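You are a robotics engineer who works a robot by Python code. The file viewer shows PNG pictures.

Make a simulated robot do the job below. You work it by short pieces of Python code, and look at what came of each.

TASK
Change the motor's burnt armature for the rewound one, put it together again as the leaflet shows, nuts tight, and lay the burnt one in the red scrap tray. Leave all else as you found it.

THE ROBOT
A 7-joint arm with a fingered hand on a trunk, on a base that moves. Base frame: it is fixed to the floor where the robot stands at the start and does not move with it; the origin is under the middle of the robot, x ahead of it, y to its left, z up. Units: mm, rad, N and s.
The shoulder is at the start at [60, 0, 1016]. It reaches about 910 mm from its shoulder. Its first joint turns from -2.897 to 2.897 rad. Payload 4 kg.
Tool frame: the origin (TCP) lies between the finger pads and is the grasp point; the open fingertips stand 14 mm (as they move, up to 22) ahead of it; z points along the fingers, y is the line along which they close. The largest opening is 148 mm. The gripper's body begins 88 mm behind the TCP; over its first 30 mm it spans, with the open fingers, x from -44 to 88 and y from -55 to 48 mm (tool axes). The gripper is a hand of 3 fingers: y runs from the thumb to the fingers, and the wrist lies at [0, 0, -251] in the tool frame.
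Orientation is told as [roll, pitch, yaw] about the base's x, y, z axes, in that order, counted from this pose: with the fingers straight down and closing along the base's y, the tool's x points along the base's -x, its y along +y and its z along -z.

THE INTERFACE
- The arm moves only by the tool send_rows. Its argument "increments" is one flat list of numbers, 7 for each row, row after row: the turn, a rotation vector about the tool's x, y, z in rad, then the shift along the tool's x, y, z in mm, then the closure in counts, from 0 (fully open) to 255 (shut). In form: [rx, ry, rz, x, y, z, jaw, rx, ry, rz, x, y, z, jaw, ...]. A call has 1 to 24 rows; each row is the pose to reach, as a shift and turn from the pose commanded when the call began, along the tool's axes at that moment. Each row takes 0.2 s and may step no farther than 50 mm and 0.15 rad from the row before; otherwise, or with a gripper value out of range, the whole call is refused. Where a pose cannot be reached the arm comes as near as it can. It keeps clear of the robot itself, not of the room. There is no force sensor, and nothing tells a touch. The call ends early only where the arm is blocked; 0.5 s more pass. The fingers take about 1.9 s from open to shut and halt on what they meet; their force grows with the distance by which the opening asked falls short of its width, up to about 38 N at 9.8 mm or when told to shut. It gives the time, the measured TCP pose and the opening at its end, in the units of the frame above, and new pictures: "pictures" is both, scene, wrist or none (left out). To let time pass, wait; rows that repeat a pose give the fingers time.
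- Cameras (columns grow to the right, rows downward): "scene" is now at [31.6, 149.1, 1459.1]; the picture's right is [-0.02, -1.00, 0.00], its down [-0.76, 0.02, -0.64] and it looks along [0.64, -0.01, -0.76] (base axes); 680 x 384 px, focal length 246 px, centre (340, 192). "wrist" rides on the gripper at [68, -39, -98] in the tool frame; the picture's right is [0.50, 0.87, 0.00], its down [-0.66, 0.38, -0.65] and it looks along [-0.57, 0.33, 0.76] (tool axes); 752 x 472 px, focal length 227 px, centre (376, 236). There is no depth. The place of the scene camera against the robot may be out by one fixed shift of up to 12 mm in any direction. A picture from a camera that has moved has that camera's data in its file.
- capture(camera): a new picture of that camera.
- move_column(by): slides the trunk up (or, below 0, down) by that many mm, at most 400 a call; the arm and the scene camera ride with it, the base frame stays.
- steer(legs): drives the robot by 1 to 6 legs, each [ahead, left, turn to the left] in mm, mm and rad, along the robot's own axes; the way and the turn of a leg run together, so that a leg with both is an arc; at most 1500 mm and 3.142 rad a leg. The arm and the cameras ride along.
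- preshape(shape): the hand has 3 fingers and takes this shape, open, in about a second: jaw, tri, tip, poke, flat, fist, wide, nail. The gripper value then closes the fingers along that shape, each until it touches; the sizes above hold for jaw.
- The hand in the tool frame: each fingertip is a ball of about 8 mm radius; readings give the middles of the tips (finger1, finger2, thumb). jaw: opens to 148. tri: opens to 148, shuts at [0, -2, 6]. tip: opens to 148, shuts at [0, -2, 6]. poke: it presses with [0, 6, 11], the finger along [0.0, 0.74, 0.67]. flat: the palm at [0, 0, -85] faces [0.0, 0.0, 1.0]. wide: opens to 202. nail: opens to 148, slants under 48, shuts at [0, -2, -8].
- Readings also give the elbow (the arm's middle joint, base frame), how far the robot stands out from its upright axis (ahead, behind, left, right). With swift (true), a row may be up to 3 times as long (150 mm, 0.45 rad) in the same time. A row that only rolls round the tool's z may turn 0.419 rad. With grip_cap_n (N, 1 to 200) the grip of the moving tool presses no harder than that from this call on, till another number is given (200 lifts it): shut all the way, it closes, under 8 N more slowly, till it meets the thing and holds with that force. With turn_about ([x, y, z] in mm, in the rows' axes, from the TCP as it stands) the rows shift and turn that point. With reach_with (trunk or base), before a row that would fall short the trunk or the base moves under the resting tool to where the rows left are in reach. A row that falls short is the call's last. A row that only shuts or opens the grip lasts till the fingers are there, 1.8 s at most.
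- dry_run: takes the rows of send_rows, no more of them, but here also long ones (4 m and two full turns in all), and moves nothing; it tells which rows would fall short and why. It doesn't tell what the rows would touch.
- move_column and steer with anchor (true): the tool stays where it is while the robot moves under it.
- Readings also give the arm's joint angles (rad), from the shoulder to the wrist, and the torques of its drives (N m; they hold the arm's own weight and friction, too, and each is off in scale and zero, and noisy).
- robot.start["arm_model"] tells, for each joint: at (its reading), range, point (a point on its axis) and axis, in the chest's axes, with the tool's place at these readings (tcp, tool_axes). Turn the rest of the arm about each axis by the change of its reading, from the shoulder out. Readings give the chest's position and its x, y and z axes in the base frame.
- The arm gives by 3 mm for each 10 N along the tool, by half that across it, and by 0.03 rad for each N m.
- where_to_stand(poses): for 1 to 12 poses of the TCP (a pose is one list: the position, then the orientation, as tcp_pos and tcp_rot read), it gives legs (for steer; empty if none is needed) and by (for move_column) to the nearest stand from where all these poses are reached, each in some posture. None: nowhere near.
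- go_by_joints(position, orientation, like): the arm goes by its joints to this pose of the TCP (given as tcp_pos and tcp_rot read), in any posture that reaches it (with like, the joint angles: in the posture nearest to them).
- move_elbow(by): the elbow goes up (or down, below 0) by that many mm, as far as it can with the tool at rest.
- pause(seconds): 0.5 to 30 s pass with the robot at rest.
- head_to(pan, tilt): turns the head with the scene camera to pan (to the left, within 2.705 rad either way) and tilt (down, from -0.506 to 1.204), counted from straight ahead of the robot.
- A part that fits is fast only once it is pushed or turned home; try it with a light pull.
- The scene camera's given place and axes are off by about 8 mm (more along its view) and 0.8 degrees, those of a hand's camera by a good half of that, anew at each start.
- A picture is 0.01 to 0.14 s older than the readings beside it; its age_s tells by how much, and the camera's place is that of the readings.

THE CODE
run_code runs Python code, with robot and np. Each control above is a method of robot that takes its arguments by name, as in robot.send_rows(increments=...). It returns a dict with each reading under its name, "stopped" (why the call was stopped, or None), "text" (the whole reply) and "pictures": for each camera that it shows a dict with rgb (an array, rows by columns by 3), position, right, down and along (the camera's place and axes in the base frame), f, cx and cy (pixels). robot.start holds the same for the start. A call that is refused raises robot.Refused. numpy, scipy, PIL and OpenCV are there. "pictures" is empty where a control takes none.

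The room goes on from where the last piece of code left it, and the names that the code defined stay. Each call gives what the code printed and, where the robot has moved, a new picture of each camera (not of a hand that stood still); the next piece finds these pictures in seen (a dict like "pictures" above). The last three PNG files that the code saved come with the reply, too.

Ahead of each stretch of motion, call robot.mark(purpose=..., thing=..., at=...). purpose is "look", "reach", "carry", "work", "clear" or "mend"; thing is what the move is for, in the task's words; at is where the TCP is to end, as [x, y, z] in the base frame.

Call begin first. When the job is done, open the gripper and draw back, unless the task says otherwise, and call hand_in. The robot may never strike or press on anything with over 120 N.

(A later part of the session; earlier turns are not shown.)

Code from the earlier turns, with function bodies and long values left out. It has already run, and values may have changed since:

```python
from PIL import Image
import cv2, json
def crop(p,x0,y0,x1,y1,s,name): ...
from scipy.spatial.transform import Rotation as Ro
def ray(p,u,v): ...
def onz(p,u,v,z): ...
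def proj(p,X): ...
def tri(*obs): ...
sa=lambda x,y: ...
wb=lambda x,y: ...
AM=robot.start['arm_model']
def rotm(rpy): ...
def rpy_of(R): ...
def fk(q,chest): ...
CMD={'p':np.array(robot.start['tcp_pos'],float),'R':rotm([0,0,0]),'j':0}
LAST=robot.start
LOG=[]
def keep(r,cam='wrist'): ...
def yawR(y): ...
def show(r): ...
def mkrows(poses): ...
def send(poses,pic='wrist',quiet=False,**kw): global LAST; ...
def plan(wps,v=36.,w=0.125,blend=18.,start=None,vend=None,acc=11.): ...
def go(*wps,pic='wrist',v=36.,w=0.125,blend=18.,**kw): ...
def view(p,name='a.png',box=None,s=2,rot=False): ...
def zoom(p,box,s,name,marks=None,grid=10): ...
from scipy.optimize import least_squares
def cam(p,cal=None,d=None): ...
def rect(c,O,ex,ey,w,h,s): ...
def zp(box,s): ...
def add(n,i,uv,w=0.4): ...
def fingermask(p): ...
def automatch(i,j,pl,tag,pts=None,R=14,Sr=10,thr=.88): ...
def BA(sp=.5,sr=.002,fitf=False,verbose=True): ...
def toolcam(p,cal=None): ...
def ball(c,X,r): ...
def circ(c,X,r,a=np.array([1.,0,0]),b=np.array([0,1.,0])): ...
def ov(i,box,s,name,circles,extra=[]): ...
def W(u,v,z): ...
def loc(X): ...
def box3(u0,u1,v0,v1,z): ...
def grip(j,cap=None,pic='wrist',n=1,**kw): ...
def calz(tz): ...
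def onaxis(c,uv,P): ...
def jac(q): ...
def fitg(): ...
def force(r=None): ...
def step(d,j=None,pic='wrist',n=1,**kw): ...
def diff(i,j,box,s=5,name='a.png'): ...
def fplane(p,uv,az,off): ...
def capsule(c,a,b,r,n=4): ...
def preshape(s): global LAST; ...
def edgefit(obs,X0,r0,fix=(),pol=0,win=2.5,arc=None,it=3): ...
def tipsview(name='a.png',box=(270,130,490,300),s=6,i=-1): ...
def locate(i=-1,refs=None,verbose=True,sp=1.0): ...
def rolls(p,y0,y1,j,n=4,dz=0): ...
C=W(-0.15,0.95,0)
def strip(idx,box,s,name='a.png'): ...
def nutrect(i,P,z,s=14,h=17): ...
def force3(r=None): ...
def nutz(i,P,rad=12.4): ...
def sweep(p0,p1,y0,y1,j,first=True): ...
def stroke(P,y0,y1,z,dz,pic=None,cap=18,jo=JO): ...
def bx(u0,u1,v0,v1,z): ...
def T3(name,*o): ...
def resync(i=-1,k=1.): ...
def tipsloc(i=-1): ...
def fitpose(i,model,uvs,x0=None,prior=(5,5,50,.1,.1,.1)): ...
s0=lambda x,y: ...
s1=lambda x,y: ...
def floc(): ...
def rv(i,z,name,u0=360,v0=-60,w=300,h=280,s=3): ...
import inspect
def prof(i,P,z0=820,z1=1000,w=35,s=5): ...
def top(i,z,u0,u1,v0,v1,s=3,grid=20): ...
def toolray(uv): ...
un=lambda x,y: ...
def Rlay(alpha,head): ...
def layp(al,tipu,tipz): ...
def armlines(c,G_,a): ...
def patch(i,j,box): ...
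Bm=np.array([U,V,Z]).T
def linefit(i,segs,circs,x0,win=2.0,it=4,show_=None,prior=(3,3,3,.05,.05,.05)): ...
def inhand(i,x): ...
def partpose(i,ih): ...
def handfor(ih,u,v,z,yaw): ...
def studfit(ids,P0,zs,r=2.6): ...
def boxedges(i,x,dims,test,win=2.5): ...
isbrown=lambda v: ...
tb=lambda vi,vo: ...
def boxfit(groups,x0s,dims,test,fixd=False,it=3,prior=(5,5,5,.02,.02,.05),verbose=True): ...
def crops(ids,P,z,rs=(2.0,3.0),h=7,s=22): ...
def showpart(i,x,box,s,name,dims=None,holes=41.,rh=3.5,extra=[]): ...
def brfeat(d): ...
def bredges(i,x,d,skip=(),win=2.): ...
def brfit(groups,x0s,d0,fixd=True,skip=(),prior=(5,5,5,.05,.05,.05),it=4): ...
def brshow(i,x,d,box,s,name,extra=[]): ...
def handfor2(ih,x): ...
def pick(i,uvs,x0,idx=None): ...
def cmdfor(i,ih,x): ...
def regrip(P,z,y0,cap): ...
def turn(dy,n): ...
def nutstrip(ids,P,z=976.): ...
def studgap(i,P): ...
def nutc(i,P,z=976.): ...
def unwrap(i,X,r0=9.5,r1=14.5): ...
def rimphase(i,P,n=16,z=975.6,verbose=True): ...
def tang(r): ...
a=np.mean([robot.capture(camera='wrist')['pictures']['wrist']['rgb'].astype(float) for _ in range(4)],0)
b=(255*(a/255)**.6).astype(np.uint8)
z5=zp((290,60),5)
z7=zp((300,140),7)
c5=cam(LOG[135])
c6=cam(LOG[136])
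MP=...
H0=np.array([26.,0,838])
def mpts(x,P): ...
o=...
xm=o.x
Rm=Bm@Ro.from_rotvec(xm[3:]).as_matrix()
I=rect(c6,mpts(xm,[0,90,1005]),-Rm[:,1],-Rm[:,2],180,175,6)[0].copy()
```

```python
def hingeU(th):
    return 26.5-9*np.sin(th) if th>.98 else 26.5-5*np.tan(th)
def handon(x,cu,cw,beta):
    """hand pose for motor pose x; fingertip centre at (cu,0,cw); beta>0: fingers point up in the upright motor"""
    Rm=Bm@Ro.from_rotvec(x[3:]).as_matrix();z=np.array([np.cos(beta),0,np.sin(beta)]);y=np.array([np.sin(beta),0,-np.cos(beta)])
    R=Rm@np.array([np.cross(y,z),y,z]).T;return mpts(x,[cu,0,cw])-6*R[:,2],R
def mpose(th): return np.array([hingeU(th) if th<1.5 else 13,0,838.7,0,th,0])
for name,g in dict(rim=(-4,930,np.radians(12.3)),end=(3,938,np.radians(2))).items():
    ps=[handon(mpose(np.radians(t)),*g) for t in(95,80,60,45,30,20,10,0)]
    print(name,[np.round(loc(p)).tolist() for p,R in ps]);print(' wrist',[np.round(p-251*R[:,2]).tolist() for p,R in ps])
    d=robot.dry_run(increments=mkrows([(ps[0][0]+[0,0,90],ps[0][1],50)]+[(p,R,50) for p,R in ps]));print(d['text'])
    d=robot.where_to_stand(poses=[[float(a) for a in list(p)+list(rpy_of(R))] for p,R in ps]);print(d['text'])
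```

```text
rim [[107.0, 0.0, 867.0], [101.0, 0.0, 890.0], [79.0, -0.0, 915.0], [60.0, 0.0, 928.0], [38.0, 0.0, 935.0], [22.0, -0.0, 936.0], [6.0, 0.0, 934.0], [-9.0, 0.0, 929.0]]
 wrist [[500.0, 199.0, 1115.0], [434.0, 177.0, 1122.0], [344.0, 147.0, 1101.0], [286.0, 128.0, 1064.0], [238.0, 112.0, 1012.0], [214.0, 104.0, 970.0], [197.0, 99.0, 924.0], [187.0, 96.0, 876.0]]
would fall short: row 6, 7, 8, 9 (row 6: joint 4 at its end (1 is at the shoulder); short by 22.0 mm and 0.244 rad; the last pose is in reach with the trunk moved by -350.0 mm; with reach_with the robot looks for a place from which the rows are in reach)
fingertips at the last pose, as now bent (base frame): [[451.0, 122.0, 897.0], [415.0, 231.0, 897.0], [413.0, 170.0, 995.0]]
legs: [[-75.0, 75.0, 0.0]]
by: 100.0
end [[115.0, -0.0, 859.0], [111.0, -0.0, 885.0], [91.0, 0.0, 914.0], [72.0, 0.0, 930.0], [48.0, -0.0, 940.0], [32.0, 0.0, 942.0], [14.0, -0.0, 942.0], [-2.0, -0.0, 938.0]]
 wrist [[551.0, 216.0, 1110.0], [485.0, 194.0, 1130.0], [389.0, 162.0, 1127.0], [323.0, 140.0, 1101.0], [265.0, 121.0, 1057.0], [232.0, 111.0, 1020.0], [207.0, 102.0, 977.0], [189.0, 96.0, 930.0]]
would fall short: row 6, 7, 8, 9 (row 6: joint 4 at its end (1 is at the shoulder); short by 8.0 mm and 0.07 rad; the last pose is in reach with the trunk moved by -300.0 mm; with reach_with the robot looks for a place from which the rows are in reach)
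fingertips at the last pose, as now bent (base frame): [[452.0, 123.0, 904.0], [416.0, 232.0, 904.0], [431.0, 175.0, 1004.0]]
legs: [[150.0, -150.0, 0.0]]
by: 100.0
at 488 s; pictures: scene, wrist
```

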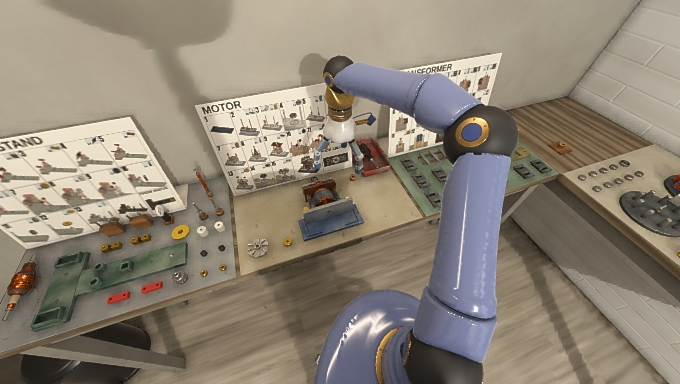

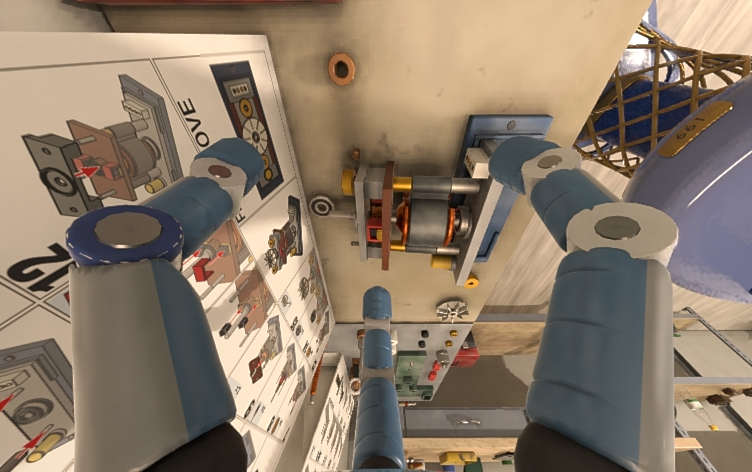

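```python
RG=np.array(AM['range']);AXS=np.array(AM['axis'],float);AXS/=np.linalg.norm(AXS,axis=1,keepdims=True);PTS=np.array(AM['point'],float);AT=np.array(AM['at']);TA_=np.array(AM['tool_axes']).T
def fkj(q,ch):
    R=np.eye(3);t=np.zeros(3);ax=[];pt=[]
    for i in range(7):
        a=AXS[i];ax.append(R@a);pt.append(R@PTS[i]+t+ch);th=q[i]-AT[i]
        K=np.array([[0,-a[2],a[1]],[a[2],0,-a[0]],[-a[1],a[0],0]]);Q=np.eye(3)+np.sin(th)*K+(1-np.cos(th))*K@K
        t=t+R@(PTS[i]-Q@PTS[i]);R=R@Q
    p=R@np.array(AM['tcp'])+t+ch;ax=np.array(ax);pt=np.array(pt)
    return p,R@TA_,np.vstack([np.cross(ax,p-pt).T,300*ax.T]),pt
def ik(p,R,q,ch,n=25):
    q=np.array(q,float);mid=RG.mean(1);half=(RG[:,1]-RG[:,0])/2
    for k in range(n):
        p0,R0_,J,pt=fkj(q,ch);e=np.r_[p-p0,300*Ro.from_matrix(R@R0_.T).as_rotvec()]
        Ji=J.T@np.linalg.inv(J@J.T+25*np.eye(6));g=-((q-mid)/half)**5*.08
        dq=Ji@e+((np.eye(7)-Ji@J)@g if k<n-5 else 0);dq*=min(1,.25/np.abs(dq).max());q=np.clip(q+dq,RG[:,0],RG[:,1])
    p0,R0_,J,pt=fkj(q,ch);return q,np.linalg.norm(np.r_[p-p0,300*Ro.from_matrix(R@R0_.T).as_rotvec()]),pt
ch0=np.array(LAST['chest position']);q0=np.array(LAST['joint angles']);print(ch0,LAST['trunk travel left (down, up)'],LAST['stands out'])
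for name,g in dict(rim=(-4,930,np.radians(12.3)),end=(3,938,np.radians(2))).items():
  ps=[handon(mpose(np.radians(t)),*g) for t in(95,85,75,65,55,45,35,25,15,8,0)]
  for d in [(0,0,139),(-50,0,139),(-100,0,139),(-100,0,60),(-130,0,0),(-75,75,100),(-50,-100,139),(0,-150,139),(0,-200,60),(0,-250,0),(50,-250,0),(-100,-100,60),(0,0,-300)]:
    q=q0.copy();Q=[];E=[];el=[]
    for p,R in ps:
        q,e,pt=ik(p,R,q,ch0+d);Q.append(q);E.append(e);el.append(pt[3])
    Q=np.array(Q);m=np.minimum(Q-RG[:,0],RG[:,1]-Q).min(0)
    print(name,d,'err',round(max(E),1),'margins',m.round(2).tolist(),'step',np.abs(np.diff(Q,axis=0)).max().round(2),'elbow',np.round(el[-1]).tolist())
```

```text
[  -1.5   -0.5 1015.8] [-451.0, 139.0] [649.0, 285.0, 329.0, 261.0]
rim (0, 0, 139) err 48.2 margins [1.26, 0.33, 1.61, 0.0, 0.0, 0.17, 0.79] step 0.62 elbow [66.0, 327.0, 1070.0]
rim (-50, 0, 139) err 73.8 margins [1.41, 0.34, 1.6, 0.11, 0.0, 0.23, 0.64] step 0.82 elbow [67.0, 323.0, 1075.0]
rim (-100, 0, 139) err 86.2 margins [1.55, 0.36, 1.56, 0.23, 0.0, 0.32, 0.48] step 0.78 elbow [64.0, 313.0, 1084.0]
rim (-100, 0, 60) err 100.0 margins [1.63, 0.65, 1.42, 0.12, 0.0, 0.25, 0.44] step 0.96 elbow [92.0, 309.0, 1102.0]
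rim (-130, 0, 0) err 131.7 margins [1.88, 0.91, 1.29, 0.1, 0.0, 0.21, 0.31] step 0.97 elbow [117.0, 242.0, 1158.0]
rim (-75, 75, 100) err 367.6 margins [0.0, 0.0, 1.28, 0.0, 0.0, 0.87, 0.0] step 1.12 elbow [-285.0, -4.0, 926.0]
rim (-50, -100, 139) err 0.0 margins [1.44, 0.57, 1.64, 0.29, 0.08, 0.31, 0.67] step 0.53 elbow [74.0, 232.0, 1149.0]
rim (0, -150, 139) err 0.0 margins [1.28, 0.62, 1.66, 0.31, 0.31, 0.38, 0.83] step 0.48 elbow [69.0, 188.0, 1165.0]
rim (0, -200, 60) err 0.0 margins [1.38, 0.9, 1.59, 0.35, 0.46, 0.41, 0.76] step 0.4 elbow [98.0, 116.0, 1188.0]
rim (0, -250, 0) err 0.0 margins [1.47, 0.87, 1.58, 0.45, 0.56, 0.42, 0.66] step 0.34 elbow [118.0, 35.0, 1188.0]
rim (50, -250, 0) err 0.0 margins [1.34, 0.98, 1.57, 0.39, 0.68, 0.4, 0.83] step 0.32 elbow [129.0, 39.0, 1191.0]
rim (-100, -100, 60) err 0.0 margins [1.74, 0.82, 1.55, 0.29, 0.02, 0.28, 0.46] step 0.5 elbow [111.0, 183.0, 1180.0]
rim (0, 0, -300) err 56.0 margins [1.61, 1.13, 0.11, 0.0, 0.36, 0.19, 0.31] step 0.31 elbow [175.0, -225.0, 941.0]
end (0, 0, 139) err 45.9 margins [1.46, 0.57, 1.57, 0.0, 0.0, 0.18, 0.59] step 0.65 elbow [131.0, 330.0, 1148.0]
end (-50, 0, 139) err 69.4 margins [1.61, 0.61, 1.57, 0.08, 0.0, 0.26, 0.44] step 0.84 elbow [131.0, 315.0, 1164.0]
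end (-100, 0, 139) err 94.6 margins [1.73, 0.64, 1.54, 0.19, 0.0, 0.33, 0.26] step 0.75 elbow [119.0, 297.0, 1176.0]
end (-100, 0, 60) err 94.9 margins [1.98, 0.77, 1.4, 0.07, 0.0, 0.25, 0.25] step 0.75 elbow [163.0, 223.0, 1229.0]
end (-130, 0, 0) err 111.5 margins [2.14, 0.7, 1.27, 0.08, 0.0, 0.32, 0.0] step 0.81 elbow [167.0, 46.0, 1252.0]
end (-75, 75, 100) err 371.2 margins [0.0, 0.0, 1.27, 0.0, 0.0, 0.73, 0.0] step 1.32 elbow [-285.0, -6.0, 926.0]
end (-50, -100, 139) err 0.0 margins [1.74, 0.66, 1.6, 0.26, 0.08, 0.32, 0.44] step 0.51 elbow [158.0, 192.0, 1239.0]
end (0, -150, 139) err 0.0 margins [1.52, 0.7, 1.61, 0.28, 0.33, 0.4, 0.6] step 0.47 elbow [142.0, 165.0, 1244.0]
end (0, -200, 60) err 0.0 margins [1.67, 0.74, 1.58, 0.32, 0.48, 0.42, 0.53] step 0.4 elbow [167.0, 67.0, 1253.0]
end (0, -250, 0) err 21.4 margins [1.73, 0.72, 1.58, 0.3, 0.59, 0.36, 0.45] step 0.4 elbow [166.0, -15.0, 1235.0]
end (50, -250, 0) err 0.0 margins [1.6, 0.82, 1.58, 0.37, 0.7, 0.45, 0.61] step 0.36 elbow [183.0, -6.0, 1239.0]
end (-100, -100, 60) err 1340.8 margins [0.0, 0.0, 1.59, 0.0, 1.02, 0.0, 0.0] step 1.92 elbow [-322.0, -45.0, 894.0]
end (0, 0, -300) err 1328.9 margins [0.0, 0.0, 1.66, 0.0, 0.89, 0.0, 0.0] step 1.32 elbow [-222.0, 54.0, 535.0]
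at 488 s; pictures: none, as the robot has not moved
```

```python
sc=robot.capture(camera='scene')['pictures']['scene']
for n,q in dict(leg=(459,262),counter1=(497,198),counter2=(575,290),counter3=(680,352),baseright=(480,384)).items(): print(n,np.round(onz(sc,*q,0)))
for n,q in dict(countertop1=(560,175),countertop2=(680,272),benchR=(557,176),benchmid=(424,217)).items(): print(n,np.round(onz(sc,*q,826)))
t=np.linspace(0,2*np.pi,60)[:,None]
ring=lambda cx,cy,r,z:proj(sc,np.array([cx,cy,z])+r*np.c_[np.cos(t),np.sin(t),0*t])
zoom(sc,(240,130,680,384),3,'a.png',[ring(0,0,285,150),ring(30,-200,285,150),ring(30,-200,285,0)],grid=40)
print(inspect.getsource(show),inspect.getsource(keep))
```

```text
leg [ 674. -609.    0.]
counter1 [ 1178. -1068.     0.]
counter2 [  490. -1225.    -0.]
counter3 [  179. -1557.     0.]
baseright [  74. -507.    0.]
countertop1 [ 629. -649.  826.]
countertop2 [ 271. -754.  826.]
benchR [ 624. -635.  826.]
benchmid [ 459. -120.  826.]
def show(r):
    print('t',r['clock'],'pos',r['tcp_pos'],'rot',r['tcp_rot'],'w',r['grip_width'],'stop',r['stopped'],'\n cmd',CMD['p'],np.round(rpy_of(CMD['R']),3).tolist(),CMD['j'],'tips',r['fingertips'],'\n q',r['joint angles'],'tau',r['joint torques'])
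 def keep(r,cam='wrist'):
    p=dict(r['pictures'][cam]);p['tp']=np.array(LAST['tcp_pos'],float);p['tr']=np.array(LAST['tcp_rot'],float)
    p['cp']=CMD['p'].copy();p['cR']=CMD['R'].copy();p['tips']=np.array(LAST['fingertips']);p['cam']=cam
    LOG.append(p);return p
at 488 s; pictures: a.png
```

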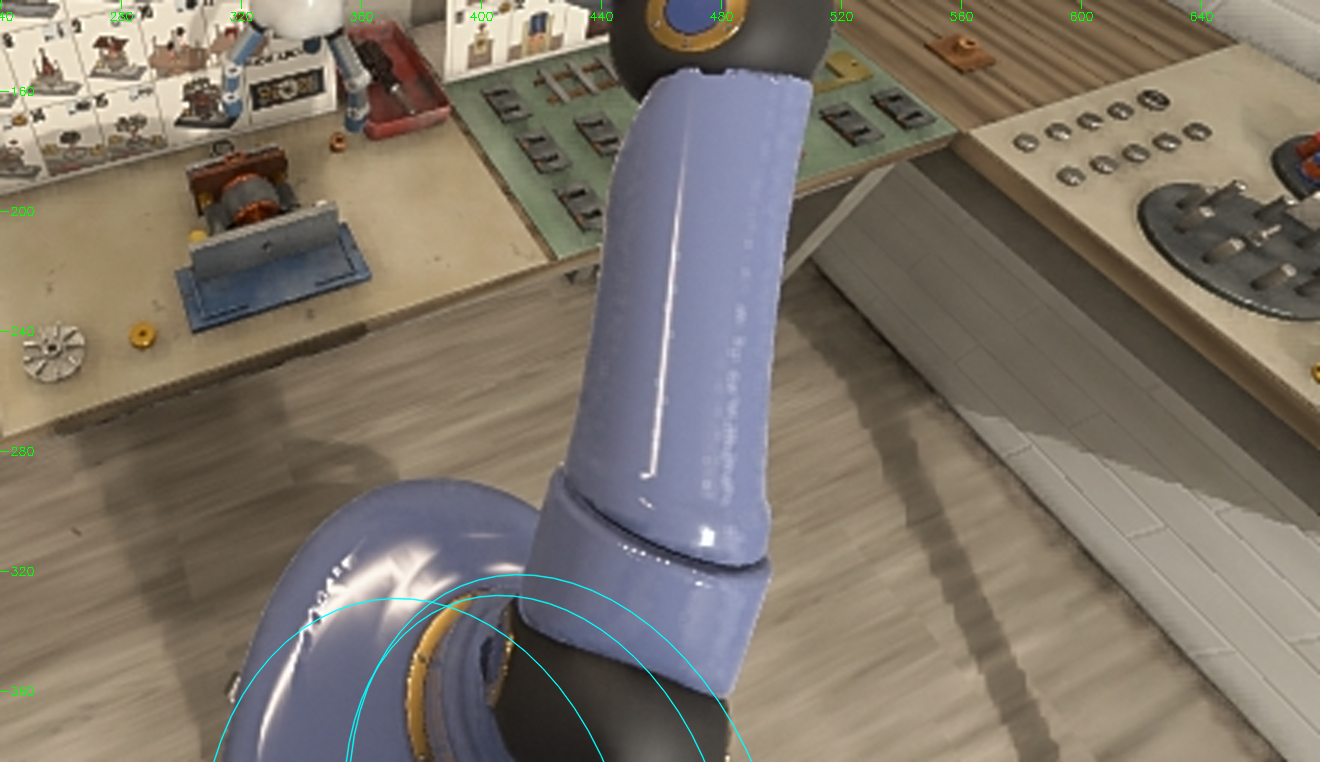

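```python
robot.mark(purpose='mend',thing='tipped motor',at=list(CMD['p']))
r=robot.steer(legs=[[20,-200,0]],anchor=True);print(r['text'][:900])
r=robot.move_column(by=70,anchor=True);LAST=r;print(r['text'][:1100])
r=robot.capture(camera='wrist');keep(r);locate()
```

```text
clock: 493.1
tcp_pos: [565.7, 148.0, 964.3]
tcp_rot: [-0.001, -0.001, 1.371]
grip_width: 116.1
shape: tri
fingertips: [[57.2, 33.0, 6.1], [-57.9, 33.4, 6.3], [0.5, -67.1, 5.3]]
joint angles: [-0.241, 0.981, 0.997, 0.881, -0.773, 1.573, -1.997]
joint torques: [0.09, -17.21, 3.59, -5.1, -0.14, 0.1, 0.0]
elbow: [355.1, -97.4, 1187.2]
trunk travel left (down, up): [-452.0, 138.0]
robot x, y, heading: [17.4, -200.1, 0.002]
stands out: [630.0, 305.0, 428.0, 308.0]
chest position: [20.1, -201.0, 1017.5]
chest axes: [[1.0, 0.0016, -0.0001], [-0.0016, 1.0, -0.0004], [0.0001, 0.0004, 1.0]]
head pan, tilt: [-0.021, 0.869]
clock: 494.9
tcp_pos: [565.8, 146.3, 963.4]
tcp_rot: [-0.001, -0.001, 1.371]
grip_width: 116.1
shape: tri
fingertips: [[57.2, 33.0, 6.1], [-57.9, 33.4, 6.3], [0.5, -67.1, 5.3]]
joint angles: [-0.197, 1.038, 0.97, 1.035, -0.805, 1.408, -1.943]
joint torques: [0.23, -18.1, 4.68, -4.99, 0.01, 0.11, -0.03]
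elbow: [369.3, -110.2, 1238.3]
trunk travel left (down, up): [-522.0, 68.0]
robot x, y, heading: [17.4, -200.0, 0.002]
stands out: [630.0, 305.0, 428.0, 308.0]
chest position: [19.6, -200.3, 1087.7]
chest axes: [[1.0, 0.0016, -0.0001], [-0.0016, 1.0, -0.0002], [0.0001, 0.0002, 1.0]]
head pan, tilt: [-0.021, 0.869]
 pic 137 n 427 err 0.61 TCP loc [120.13 -69.79 962.94] minus cmd [ 0.13  0.21 -2.06] rpy [-0.0031, -0.0043, 1.3725]
at 495 s; pictures: scene, wrist
```

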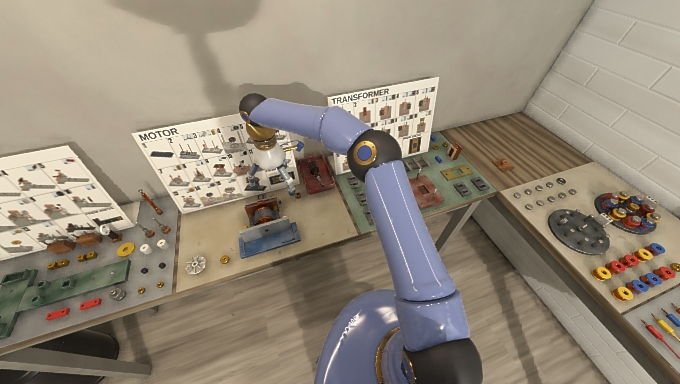

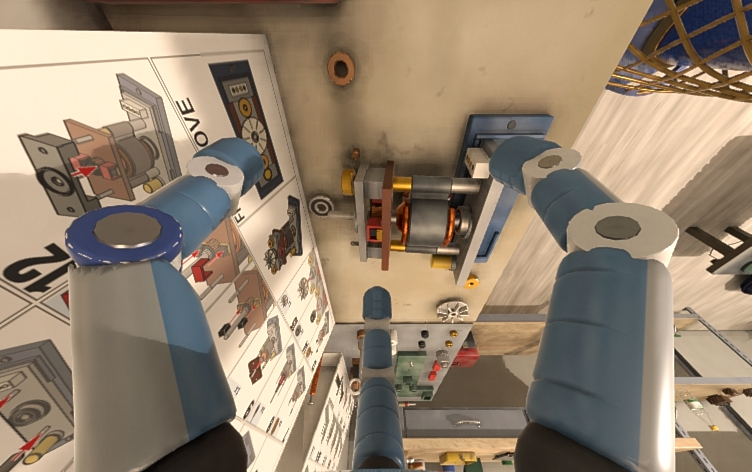

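```python
GR=(-3.8,930.5,np.radians(12.0))
ps=[handon(xm,*GR)]+[handon(mpose(np.radians(t)),*GR) for t in(85,75,65,55,45,35,25,15,8,0)]
d=robot.dry_run(increments=mkrows([(ps[0][0]+[0,0,70],ps[0][1],34)]+[(p,R,34) for p,R in ps]));print(d['text'])
def tomotor(x,X): return Ro.from_rotvec(x[3:]).inv().apply(loc(X)-x[:3])+H0
p,R=ps[0];print(loc(p),rpy_of(R))
for nm,t in dict(f1open=(62,36,6),f2open=(-62,36,6),thopen=(0,-72,6),f1=(55,31.8,6),f2=(-55,31.8,6),th=(0,-42,6)).items(): print(nm,tomotor(xm,p+R@t),loc(p+R@t))
q=np.array(LAST['joint angles']);ch=np.array(LAST['chest position'])
for p,R in ps:
    q,e,pt=ik(p,R,q,ch);print(q.round(2),round(e,1),np.round(pt[3]))
```

```text
every row is in reach
fingertips at the last pose, as now bent (base frame): [[451.0, 122.0, 897.0], [414.0, 232.0, 897.0], [413.0, 170.0, 995.0]]
[106.01   0.82 867.26] [-0.12  0.01  1.9 ]
f1open [  3.68 -62.   895.29] [ 71.49 -61.58 857.73]
f2open [  3.68  62.   895.29] [ 70.4   62.41 856.57]
thopen [ -18.77    0.   1000.93] [178.22   1.47 869.61]
f1 [  2.81 -55.   899.39] [ 75.6  -54.54 858.15]
f2 [  2.81  55.   899.39] [ 74.64  55.45 857.12]
th [-12.53   0.   971.58] [148.42   1.18 866.15]
[-0.29  1.14  0.95  1.21 -1.02  1.15 -2.19] 0.0 [ 373.  -82. 1208.]
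[-0.25  1.01  0.91  1.45 -1.16  0.96 -1.98] 0.0 [ 360.  -98. 1247.]
[-0.28  0.87  0.82  1.66 -1.34  0.8  -1.7 ] 0.0 [ 335.  -99. 1286.]
[-0.37  0.75  0.69  1.84 -1.61  0.71 -1.33] 0.0 [ 304.  -89. 1315.]
[-0.45  0.69  0.62  1.99 -1.94  0.77 -0.94] 0.0 [ 284.  -78. 1328.]
[-0.53  0.69  0.57  2.11 -2.17  0.96 -0.66] 0.0 [ 276.  -64. 1327.]
[-0.65  0.73  0.48  2.19 -2.31  1.19 -0.45] 0.0 [ 268.  -38. 1318.]
[-0.83  0.79  0.32  2.24 -2.36  1.4  -0.27] 0.0 [ 249.    3. 1300.]
[-1.09  0.89  0.09  2.23 -2.31  1.56 -0.06] 0.0 [ 209.   53. 1271.]
[-1.33  1.   -0.13  2.21 -2.2   1.59  0.11] 0.0 [ 156.   92. 1240.]
[-1.56  1.17 -0.32  2.15 -2.03  1.58  0.27] 0.0 [  96.  122. 1189.]
at 495 s; pictures: scene, wrist
```

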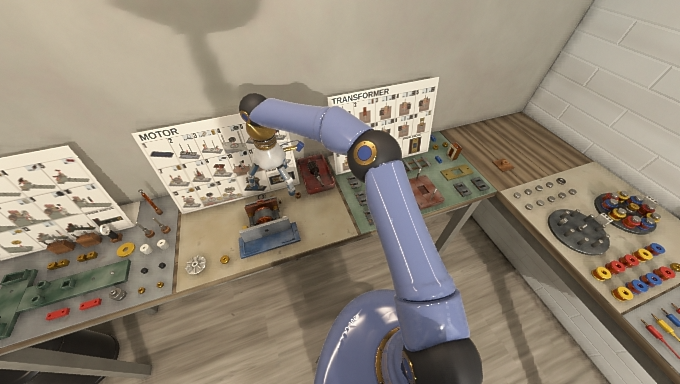

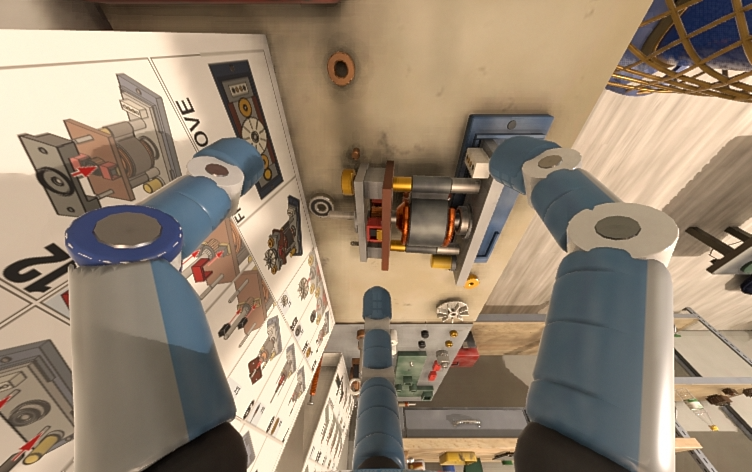

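```python
resync(k=.8)
pg,Rg=handon(xm,*GR)
robot.mark(purpose='mend',thing='tipped motor',at=list(pg))
go((pg-Rg[:,2]*70,Rg,28,28),(pg-Rg[:,2]*2,Rg,28,10),blend=15,pic='both')
locate();i=len(LOG)-1
print([tomotor(xm,LOG[i]['T']+LOG[i]['Rt']@t).round(1).tolist() for t in LOG[i]['tips']])
def boxl(u,v,w0,w1): return [[(-u,-v,w1),(-u,v,w1),(u,v,w1),(u,-v,w1),(-u,-v,w1)],[(-u,-v,w1),(-u,-v,w0),(-u,v,w0),(-u,v,w1)],[(-u,-v,w0),(u,-v,w0),(u,-v,w1)]]
WIRE=boxl(26,75.5,838,847)+boxl(29.6,51.56,928.6,936.5)+boxl(19.9,51.9,954.8,962.7)+[[(4.4*np.cos(a),4.4*np.sin(a),995.5) for a in np.linspace(0,6.3,20)]]
def showmotor(i,x,name,box=(150,20,650,440),s=3):
    c=cam(LOG[i]);zoom(LOG[i],box,s,name,[proj(c,mpts(x,L)) for L in WIRE],grid=20)
showmotor(i,xm,'a.png')
```

```text
t 498.1 pos [528.9, 209.8, 870.4] rot [-0.116, 0.012, 1.899] w 129.4 stop None 
 cmd [529.33 209.47 869.25] [-0.116, 0.009, 1.899] 28.0 tips [[63.1, 35.8, 5.5], [-62.7, 36.1, 6.4], [-0.1, -73.0, 5.4]] 
 q [-0.284, 1.138, 0.958, 1.215, -1.018, 1.159, -2.189] tau [0.3, -18.11, 4.94, -3.96, -0.2, -0.08, -0.01]
 pic 138
 pic 138 n 9 err 1.76 TCP loc [105.41   0.9  870.47] minus cmd [-0.37  0.07  1.22] rpy [-0.1159, 0.0119, 1.8984]
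[[-0.1, -63.1, 894.5], [1.1, 62.7, 894.4], [-22.7, 0.2, 1000.9]]
at 498 s; pictures: scene, wrist, a.png
```

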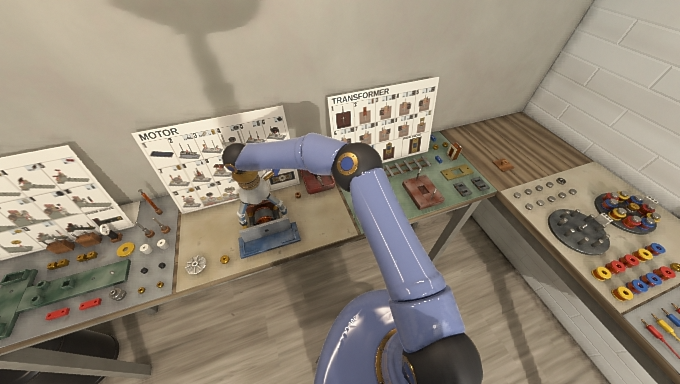

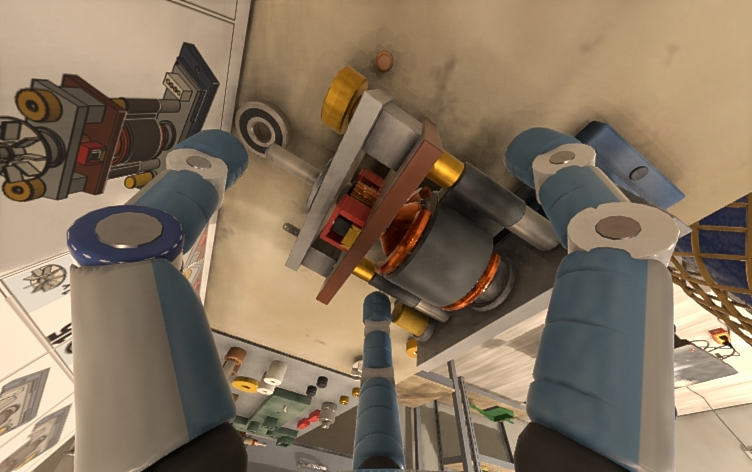

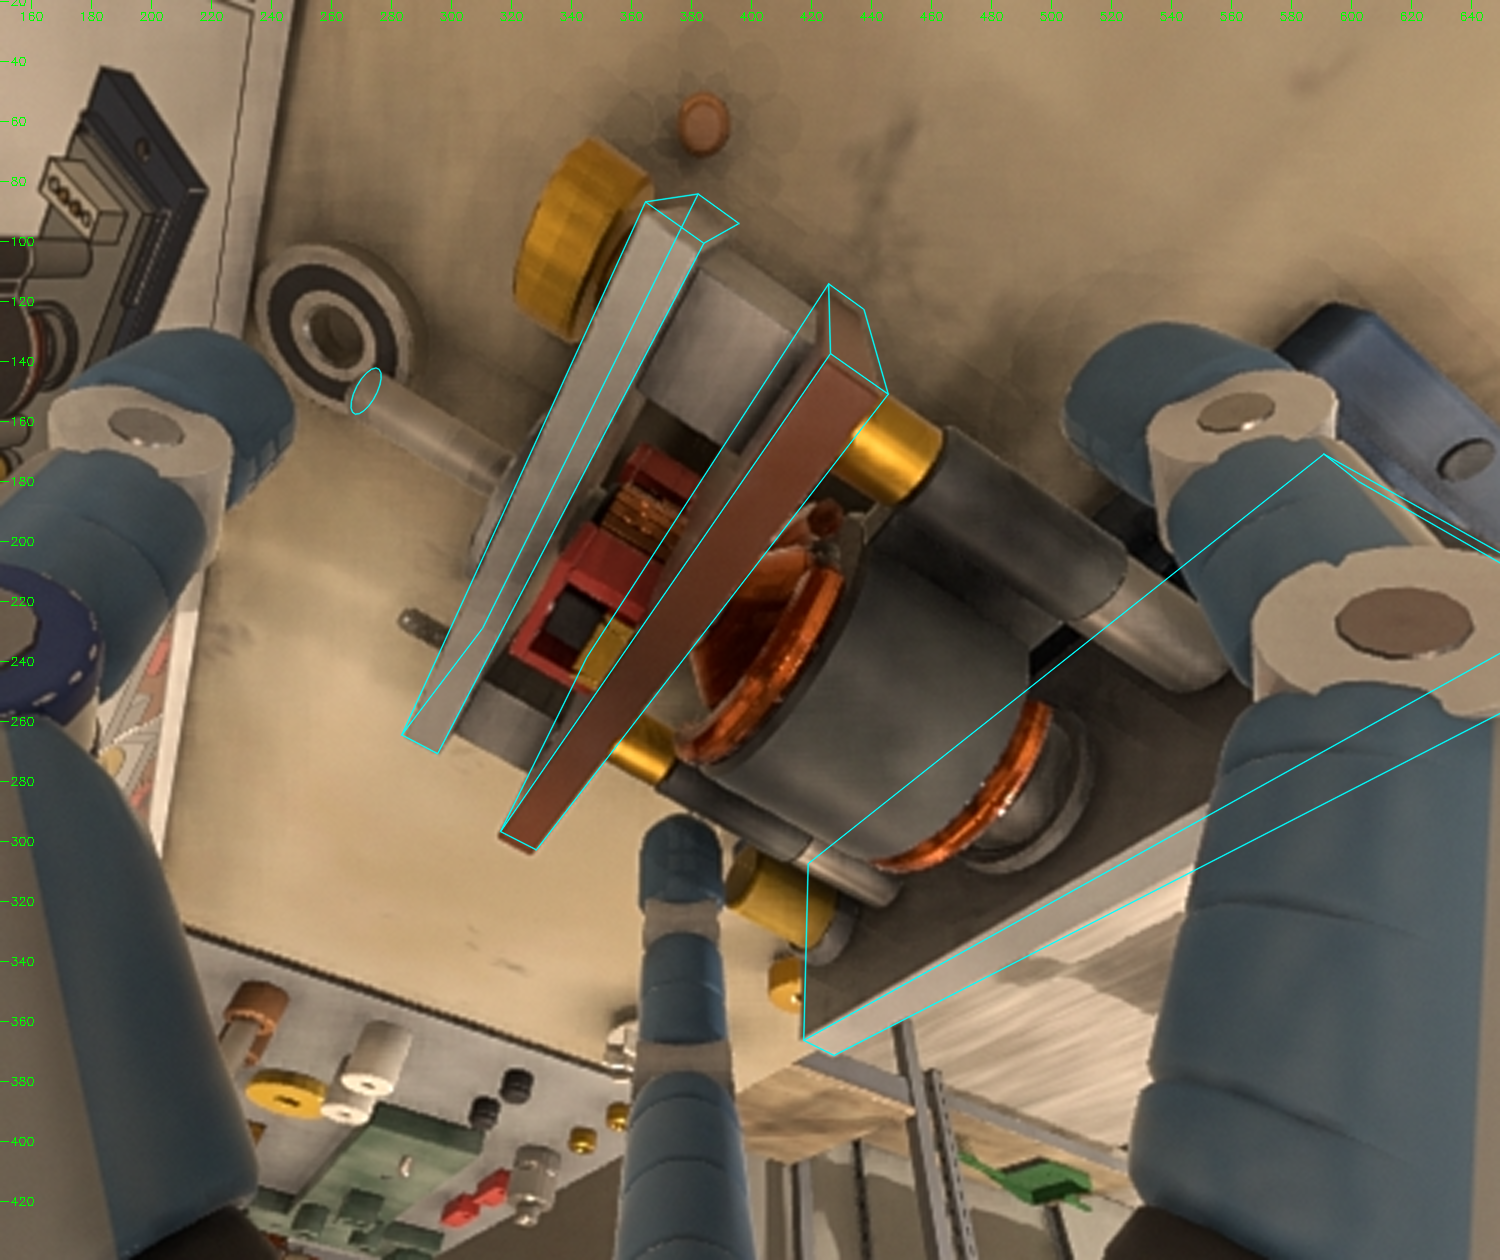

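```python
q=CMD['p']+Rg[:,2]*4.2
send([(q,Rg,32),(q,Rg,255),(q,Rg,255)],grip_cap_n=6,pic=None)
send([(q,Rg,255)],grip_cap_n=20,pic='wrist');i=len(LOG)-1
LOG[i]['T']=LOG[i]['tp'];LOG[i]['Rt']=rotm(LOG[i]['tr'])
print([tomotor(xm,LOG[i]['T']+LOG[i]['Rt']@t).round(1).tolist() for t in LOG[i]['tips']])
showmotor(i,xm,'a.png')
```

```text
t 503.9 pos [531.9, 207.0, 874.0] rot [-0.136, 0.007, 1.89] w 81.6 stop None 
 cmd [529.8  209.59 865.08] [-0.116, 0.009, 1.899] 255 tips [[49.9, 28.9, 5.2], [-56.8, 33.3, 4.9], [-0.5, -35.9, 5.6]] 
 q [-0.278, 1.126, 0.955, 1.23, -1.028, 1.143, -2.173] tau [-2.97, -7.62, 2.99, 2.15, 1.87, 0.38, -0.19]
t 504.6 pos [530.9, 209.3, 875.1] rot [-0.139, 0.008, 1.897] w 81.2 stop None 
 cmd [529.8  209.59 865.08] [-0.116, 0.009, 1.899] 255 tips [[49.9, 28.9, 5.2], [-56.7, 33.2, 5.5], [-1.4, -34.4, 4.8]] 
 q [-0.279, 1.124, 0.955, 1.234, -1.03, 1.14, -2.173] tau [-1.15, -6.61, 1.22, 1.62, 1.44, 1.07, -0.04]
 pic 139
[[-5.8, -50.6, 902.7], [-4.6, 56.0, 898.8], [-20.8, 0.6, 964.3]]
at 505 s; pictures: scene, wrist, a.png
```

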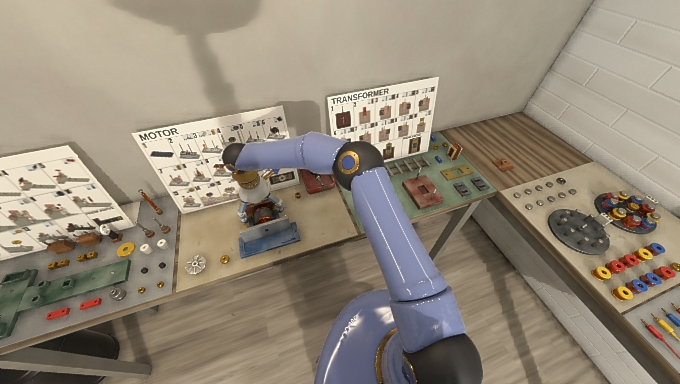

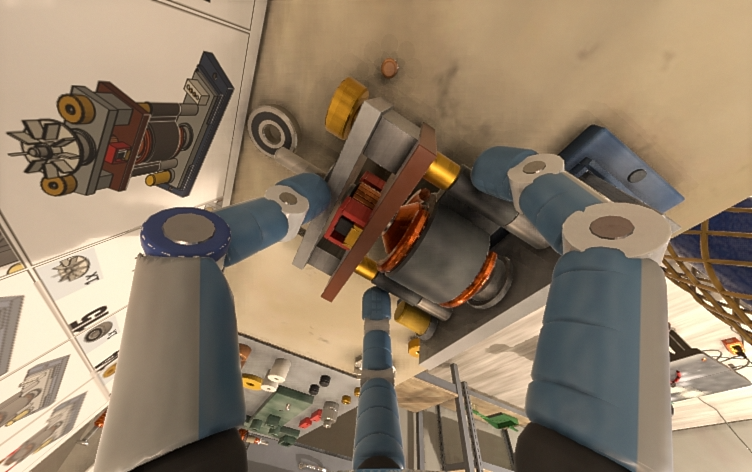

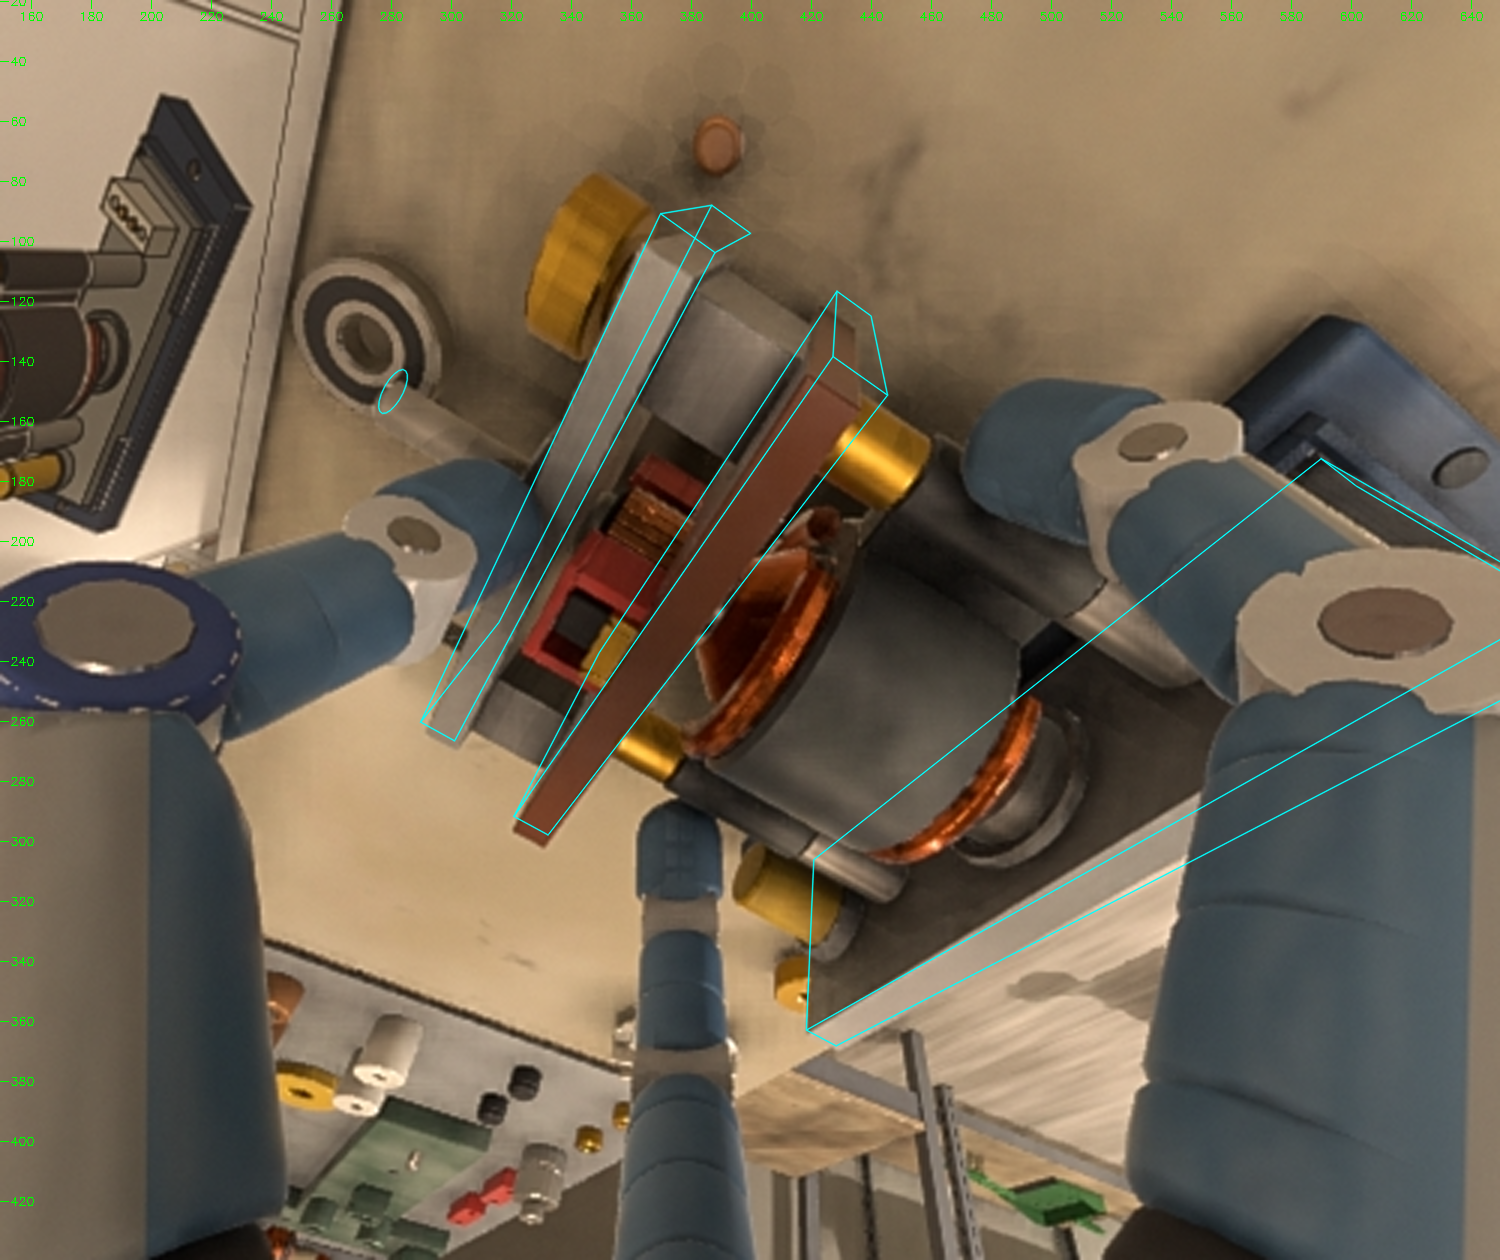

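```python
z3=zp((150,20),3)
def fitmotor(i,L,x0):
    c=cam(LOG[i]);o=least_squares(lambda x:np.r_[(proj(c,mpts(x,[m[0] for m in L]))-[m[1] for m in L]).ravel(),(x-x0)/[30,30,30,.3,.3,.3]],x0,x_scale=[1,1,1,.01,.01,.01])
    print(' motor',o.x[:3],o.x[3:].round(4).tolist(),'err',np.abs(o.fun[:-6]).max().round(2));return o.x
def tipsin(i,x):
    p=LOG[i];d=p.get('d',np.zeros(6));Rt=Ro.from_rotvec(d[3:]).as_matrix()@rotm(p['tr']);return np.array([tomotor(x,p['tp']+d[:3]+Rt@t) for t in p['tips']])
zoom(LOG[139],(280,85,460,310),6,'a.png');zoom(LOG[138],(280,85,460,310),6,'b.png')
```

```text
at 505 s; pictures: a.png, b.png
```

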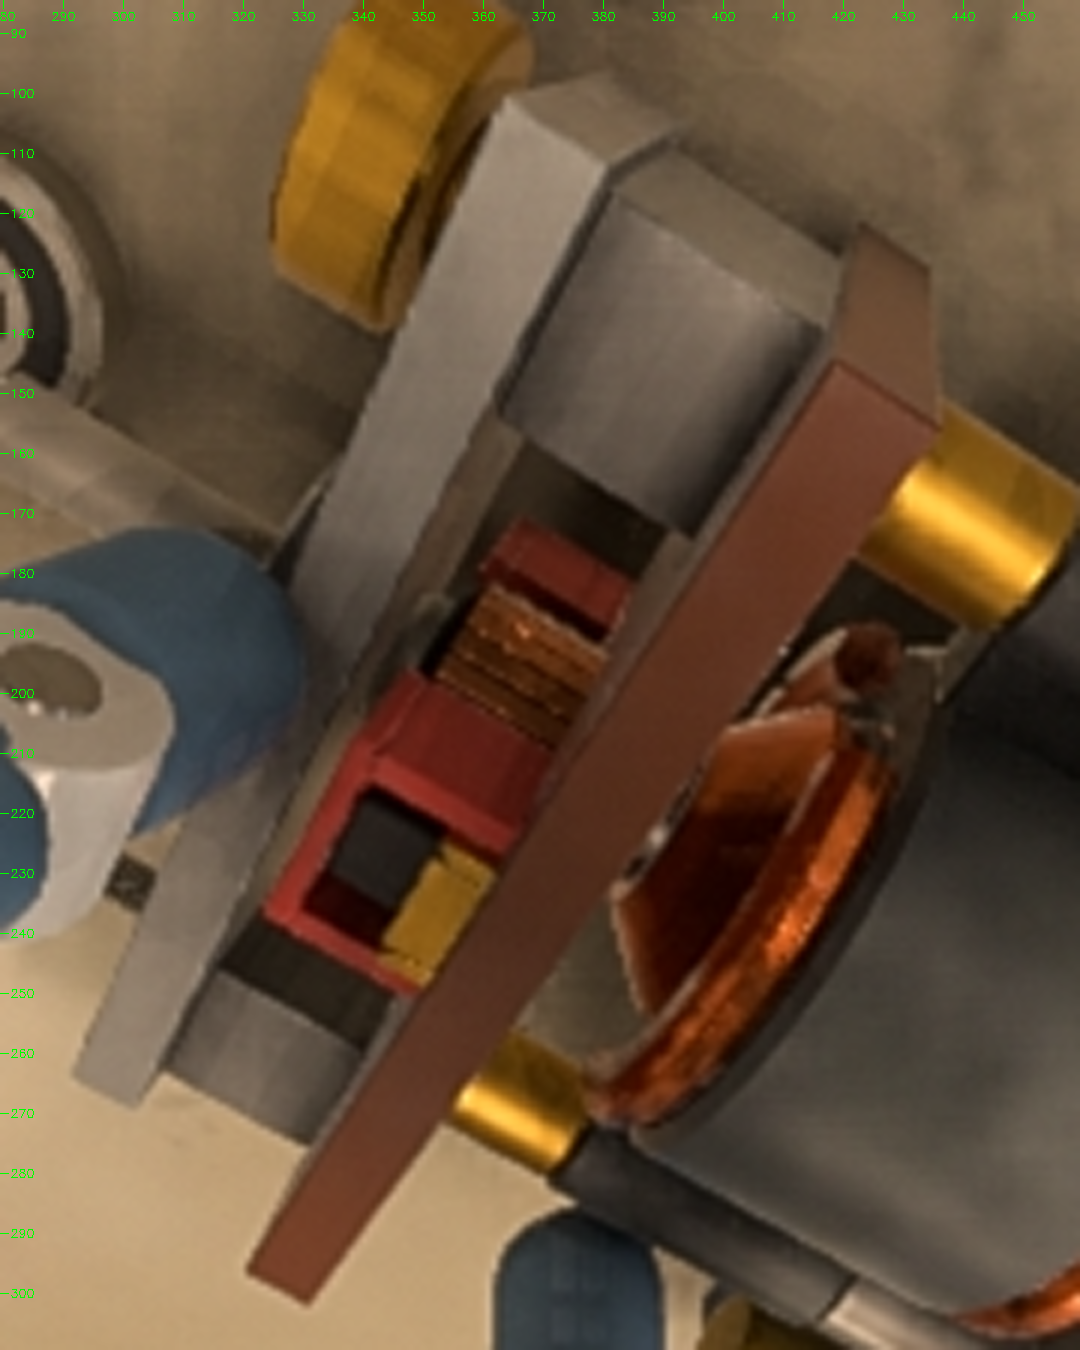

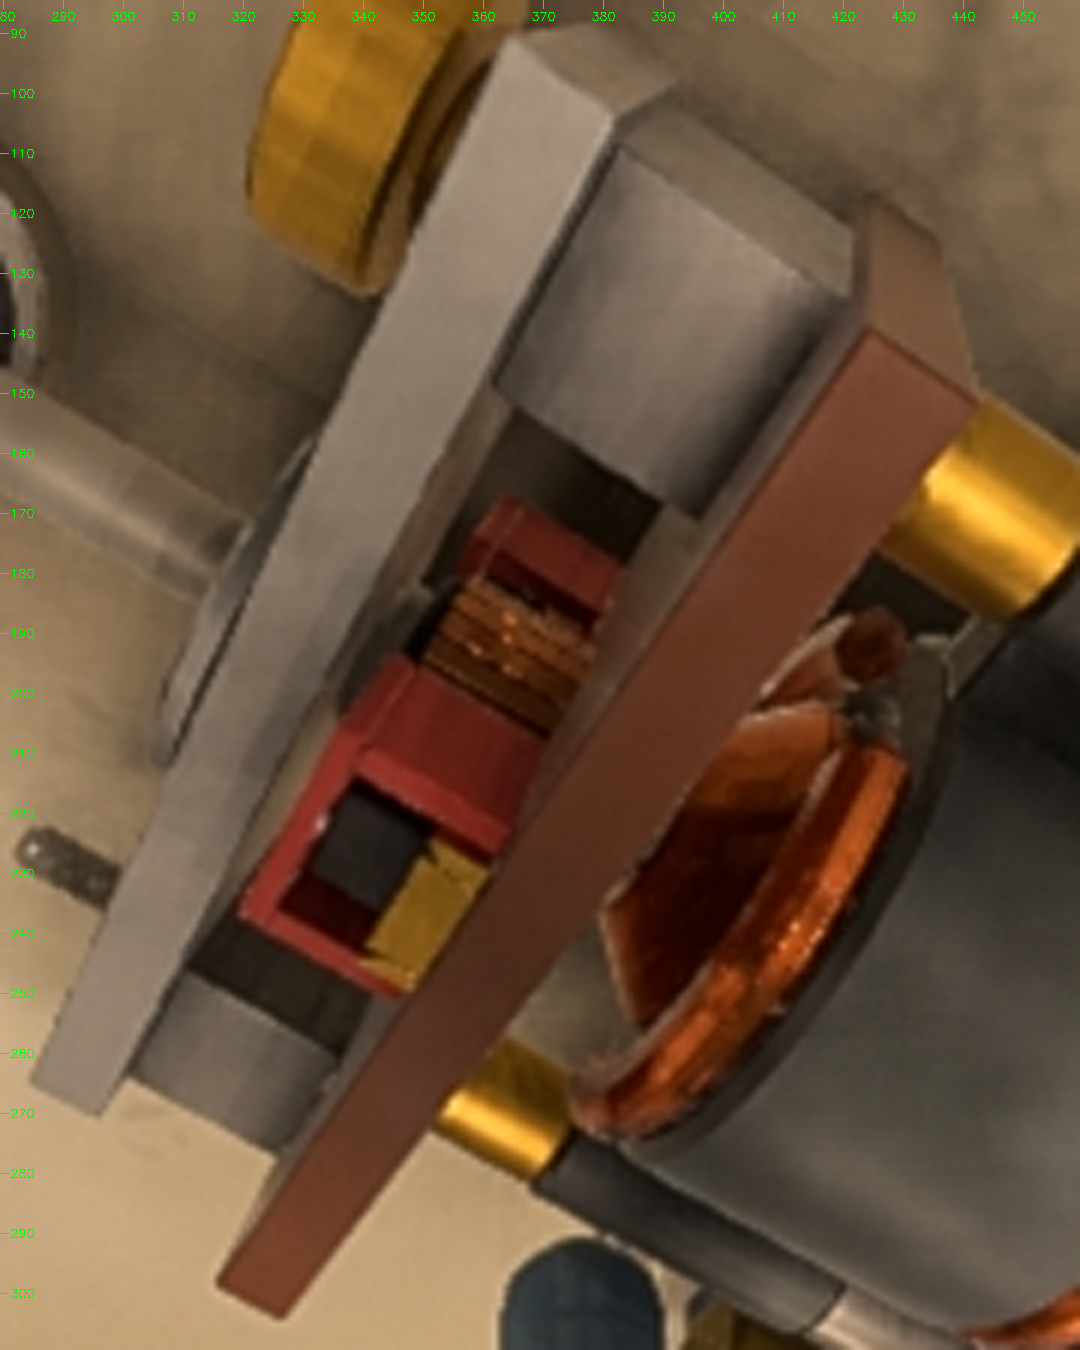

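```python
z6=zp((280,85),6)
KP=[(-19.9,-51.9,962.7),(-19.9,-51.9,954.8),(-19.9,51.9,962.7),(-19.9,51.9,954.8),(-29.6,-51.56,936.5),(-29.6,-51.56,928.6),(-29.6,51.56,936.5),(-29.6,51.56,928.6),(29.6,-51.56,936.5),(29.6,-51.56,928.6),(-26,75.5,847)]
u139=[z6(*q) for q in((503,100),(606,172),(71,1076),(134,1109),(836,361),(940,426),(245,1272),(309,1307),(862,222),(931,268))]+[z3(809,1031)]
u138=[z6(*q) for q in((508,40),(617,121),(31,1082),(97,1117),(872,328),(980,401),(214,1284),(281,1320),(868,191),(939,238))]+[z3(804,1040)]
LOG[138].pop('d',None)
x138=fitmotor(138,list(zip(KP,u138)),xm);print(tipsin(138,x138))
x139=fitmotor(139,list(zip(KP,u139)),xm);print(tipsin(139,x139))
for i in (138,139): print(loc(onz(cam(LOG[i]),*{138:(262.5,131.5),139:(272,133)}[i],836)),loc(onz(cam(LOG[i]),*{138:(384,61.5),139:(389,67.5)}[i],836)))
```

```text
motor [ 11.52   1.27 839.75] [-0.0106, 1.667, 0.0078] err 1.8
[[  -1.28  -64.24  894.51]
 [   0.99   61.55  894.85]
 [ -23.62   -1.17 1001.07]]
 motor [ 11.36   1.3  839.63] [-0.0275, 1.6672, 0.0229] err 1.7
[[ -6.95 -53.47 901.77]
 [ -5.2   53.19 900.33]
 [-21.89  -3.66 964.5 ]]
[183.24   2.71 836.  ] [140.8  -58.59 836.  ]
[183.15   2.57 836.  ] [140.34 -58.73 836.  ]
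at 505 s; pictures: none, as the robot has not moved
```

```python
q=CMD['p'].copy();zt=Rg[:,2]
send([(q-zt*6,Rg,96),(q-zt*6,Rg,96),(q-zt*3,Rg,96),(q-zt*.5,Rg,96)],grip_cap_n=3);i=len(LOG)-1
print(tipsin(i,x139))
showmotor(i,x138,'a.png')
```

```text
t 508.3 pos [527.6, 209.8, 874.5] rot [-0.105, -0.006, 1.899] w 91.3 stop None 
 cmd [529.75 209.58 865.58] [-0.116, 0.009, 1.899] 96 tips [[48.7, 28.6, 3.9], [-47.8, 26.5, 4.0], [0.0, -53.9, 6.2]] 
 q [-0.279, 1.138, 0.969, 1.203, -1.0, 1.169, -2.208] tau [0.5, -8.07, -0.17, -0.78, -0.83, -0.09, 0.01]
 pic 140
[[ -7.65 -50.61 898.76]
 [ -8.89  45.82 902.93]
 [-22.37  -3.82 981.08]]
at 508 s; pictures: scene, wrist, a.png
```

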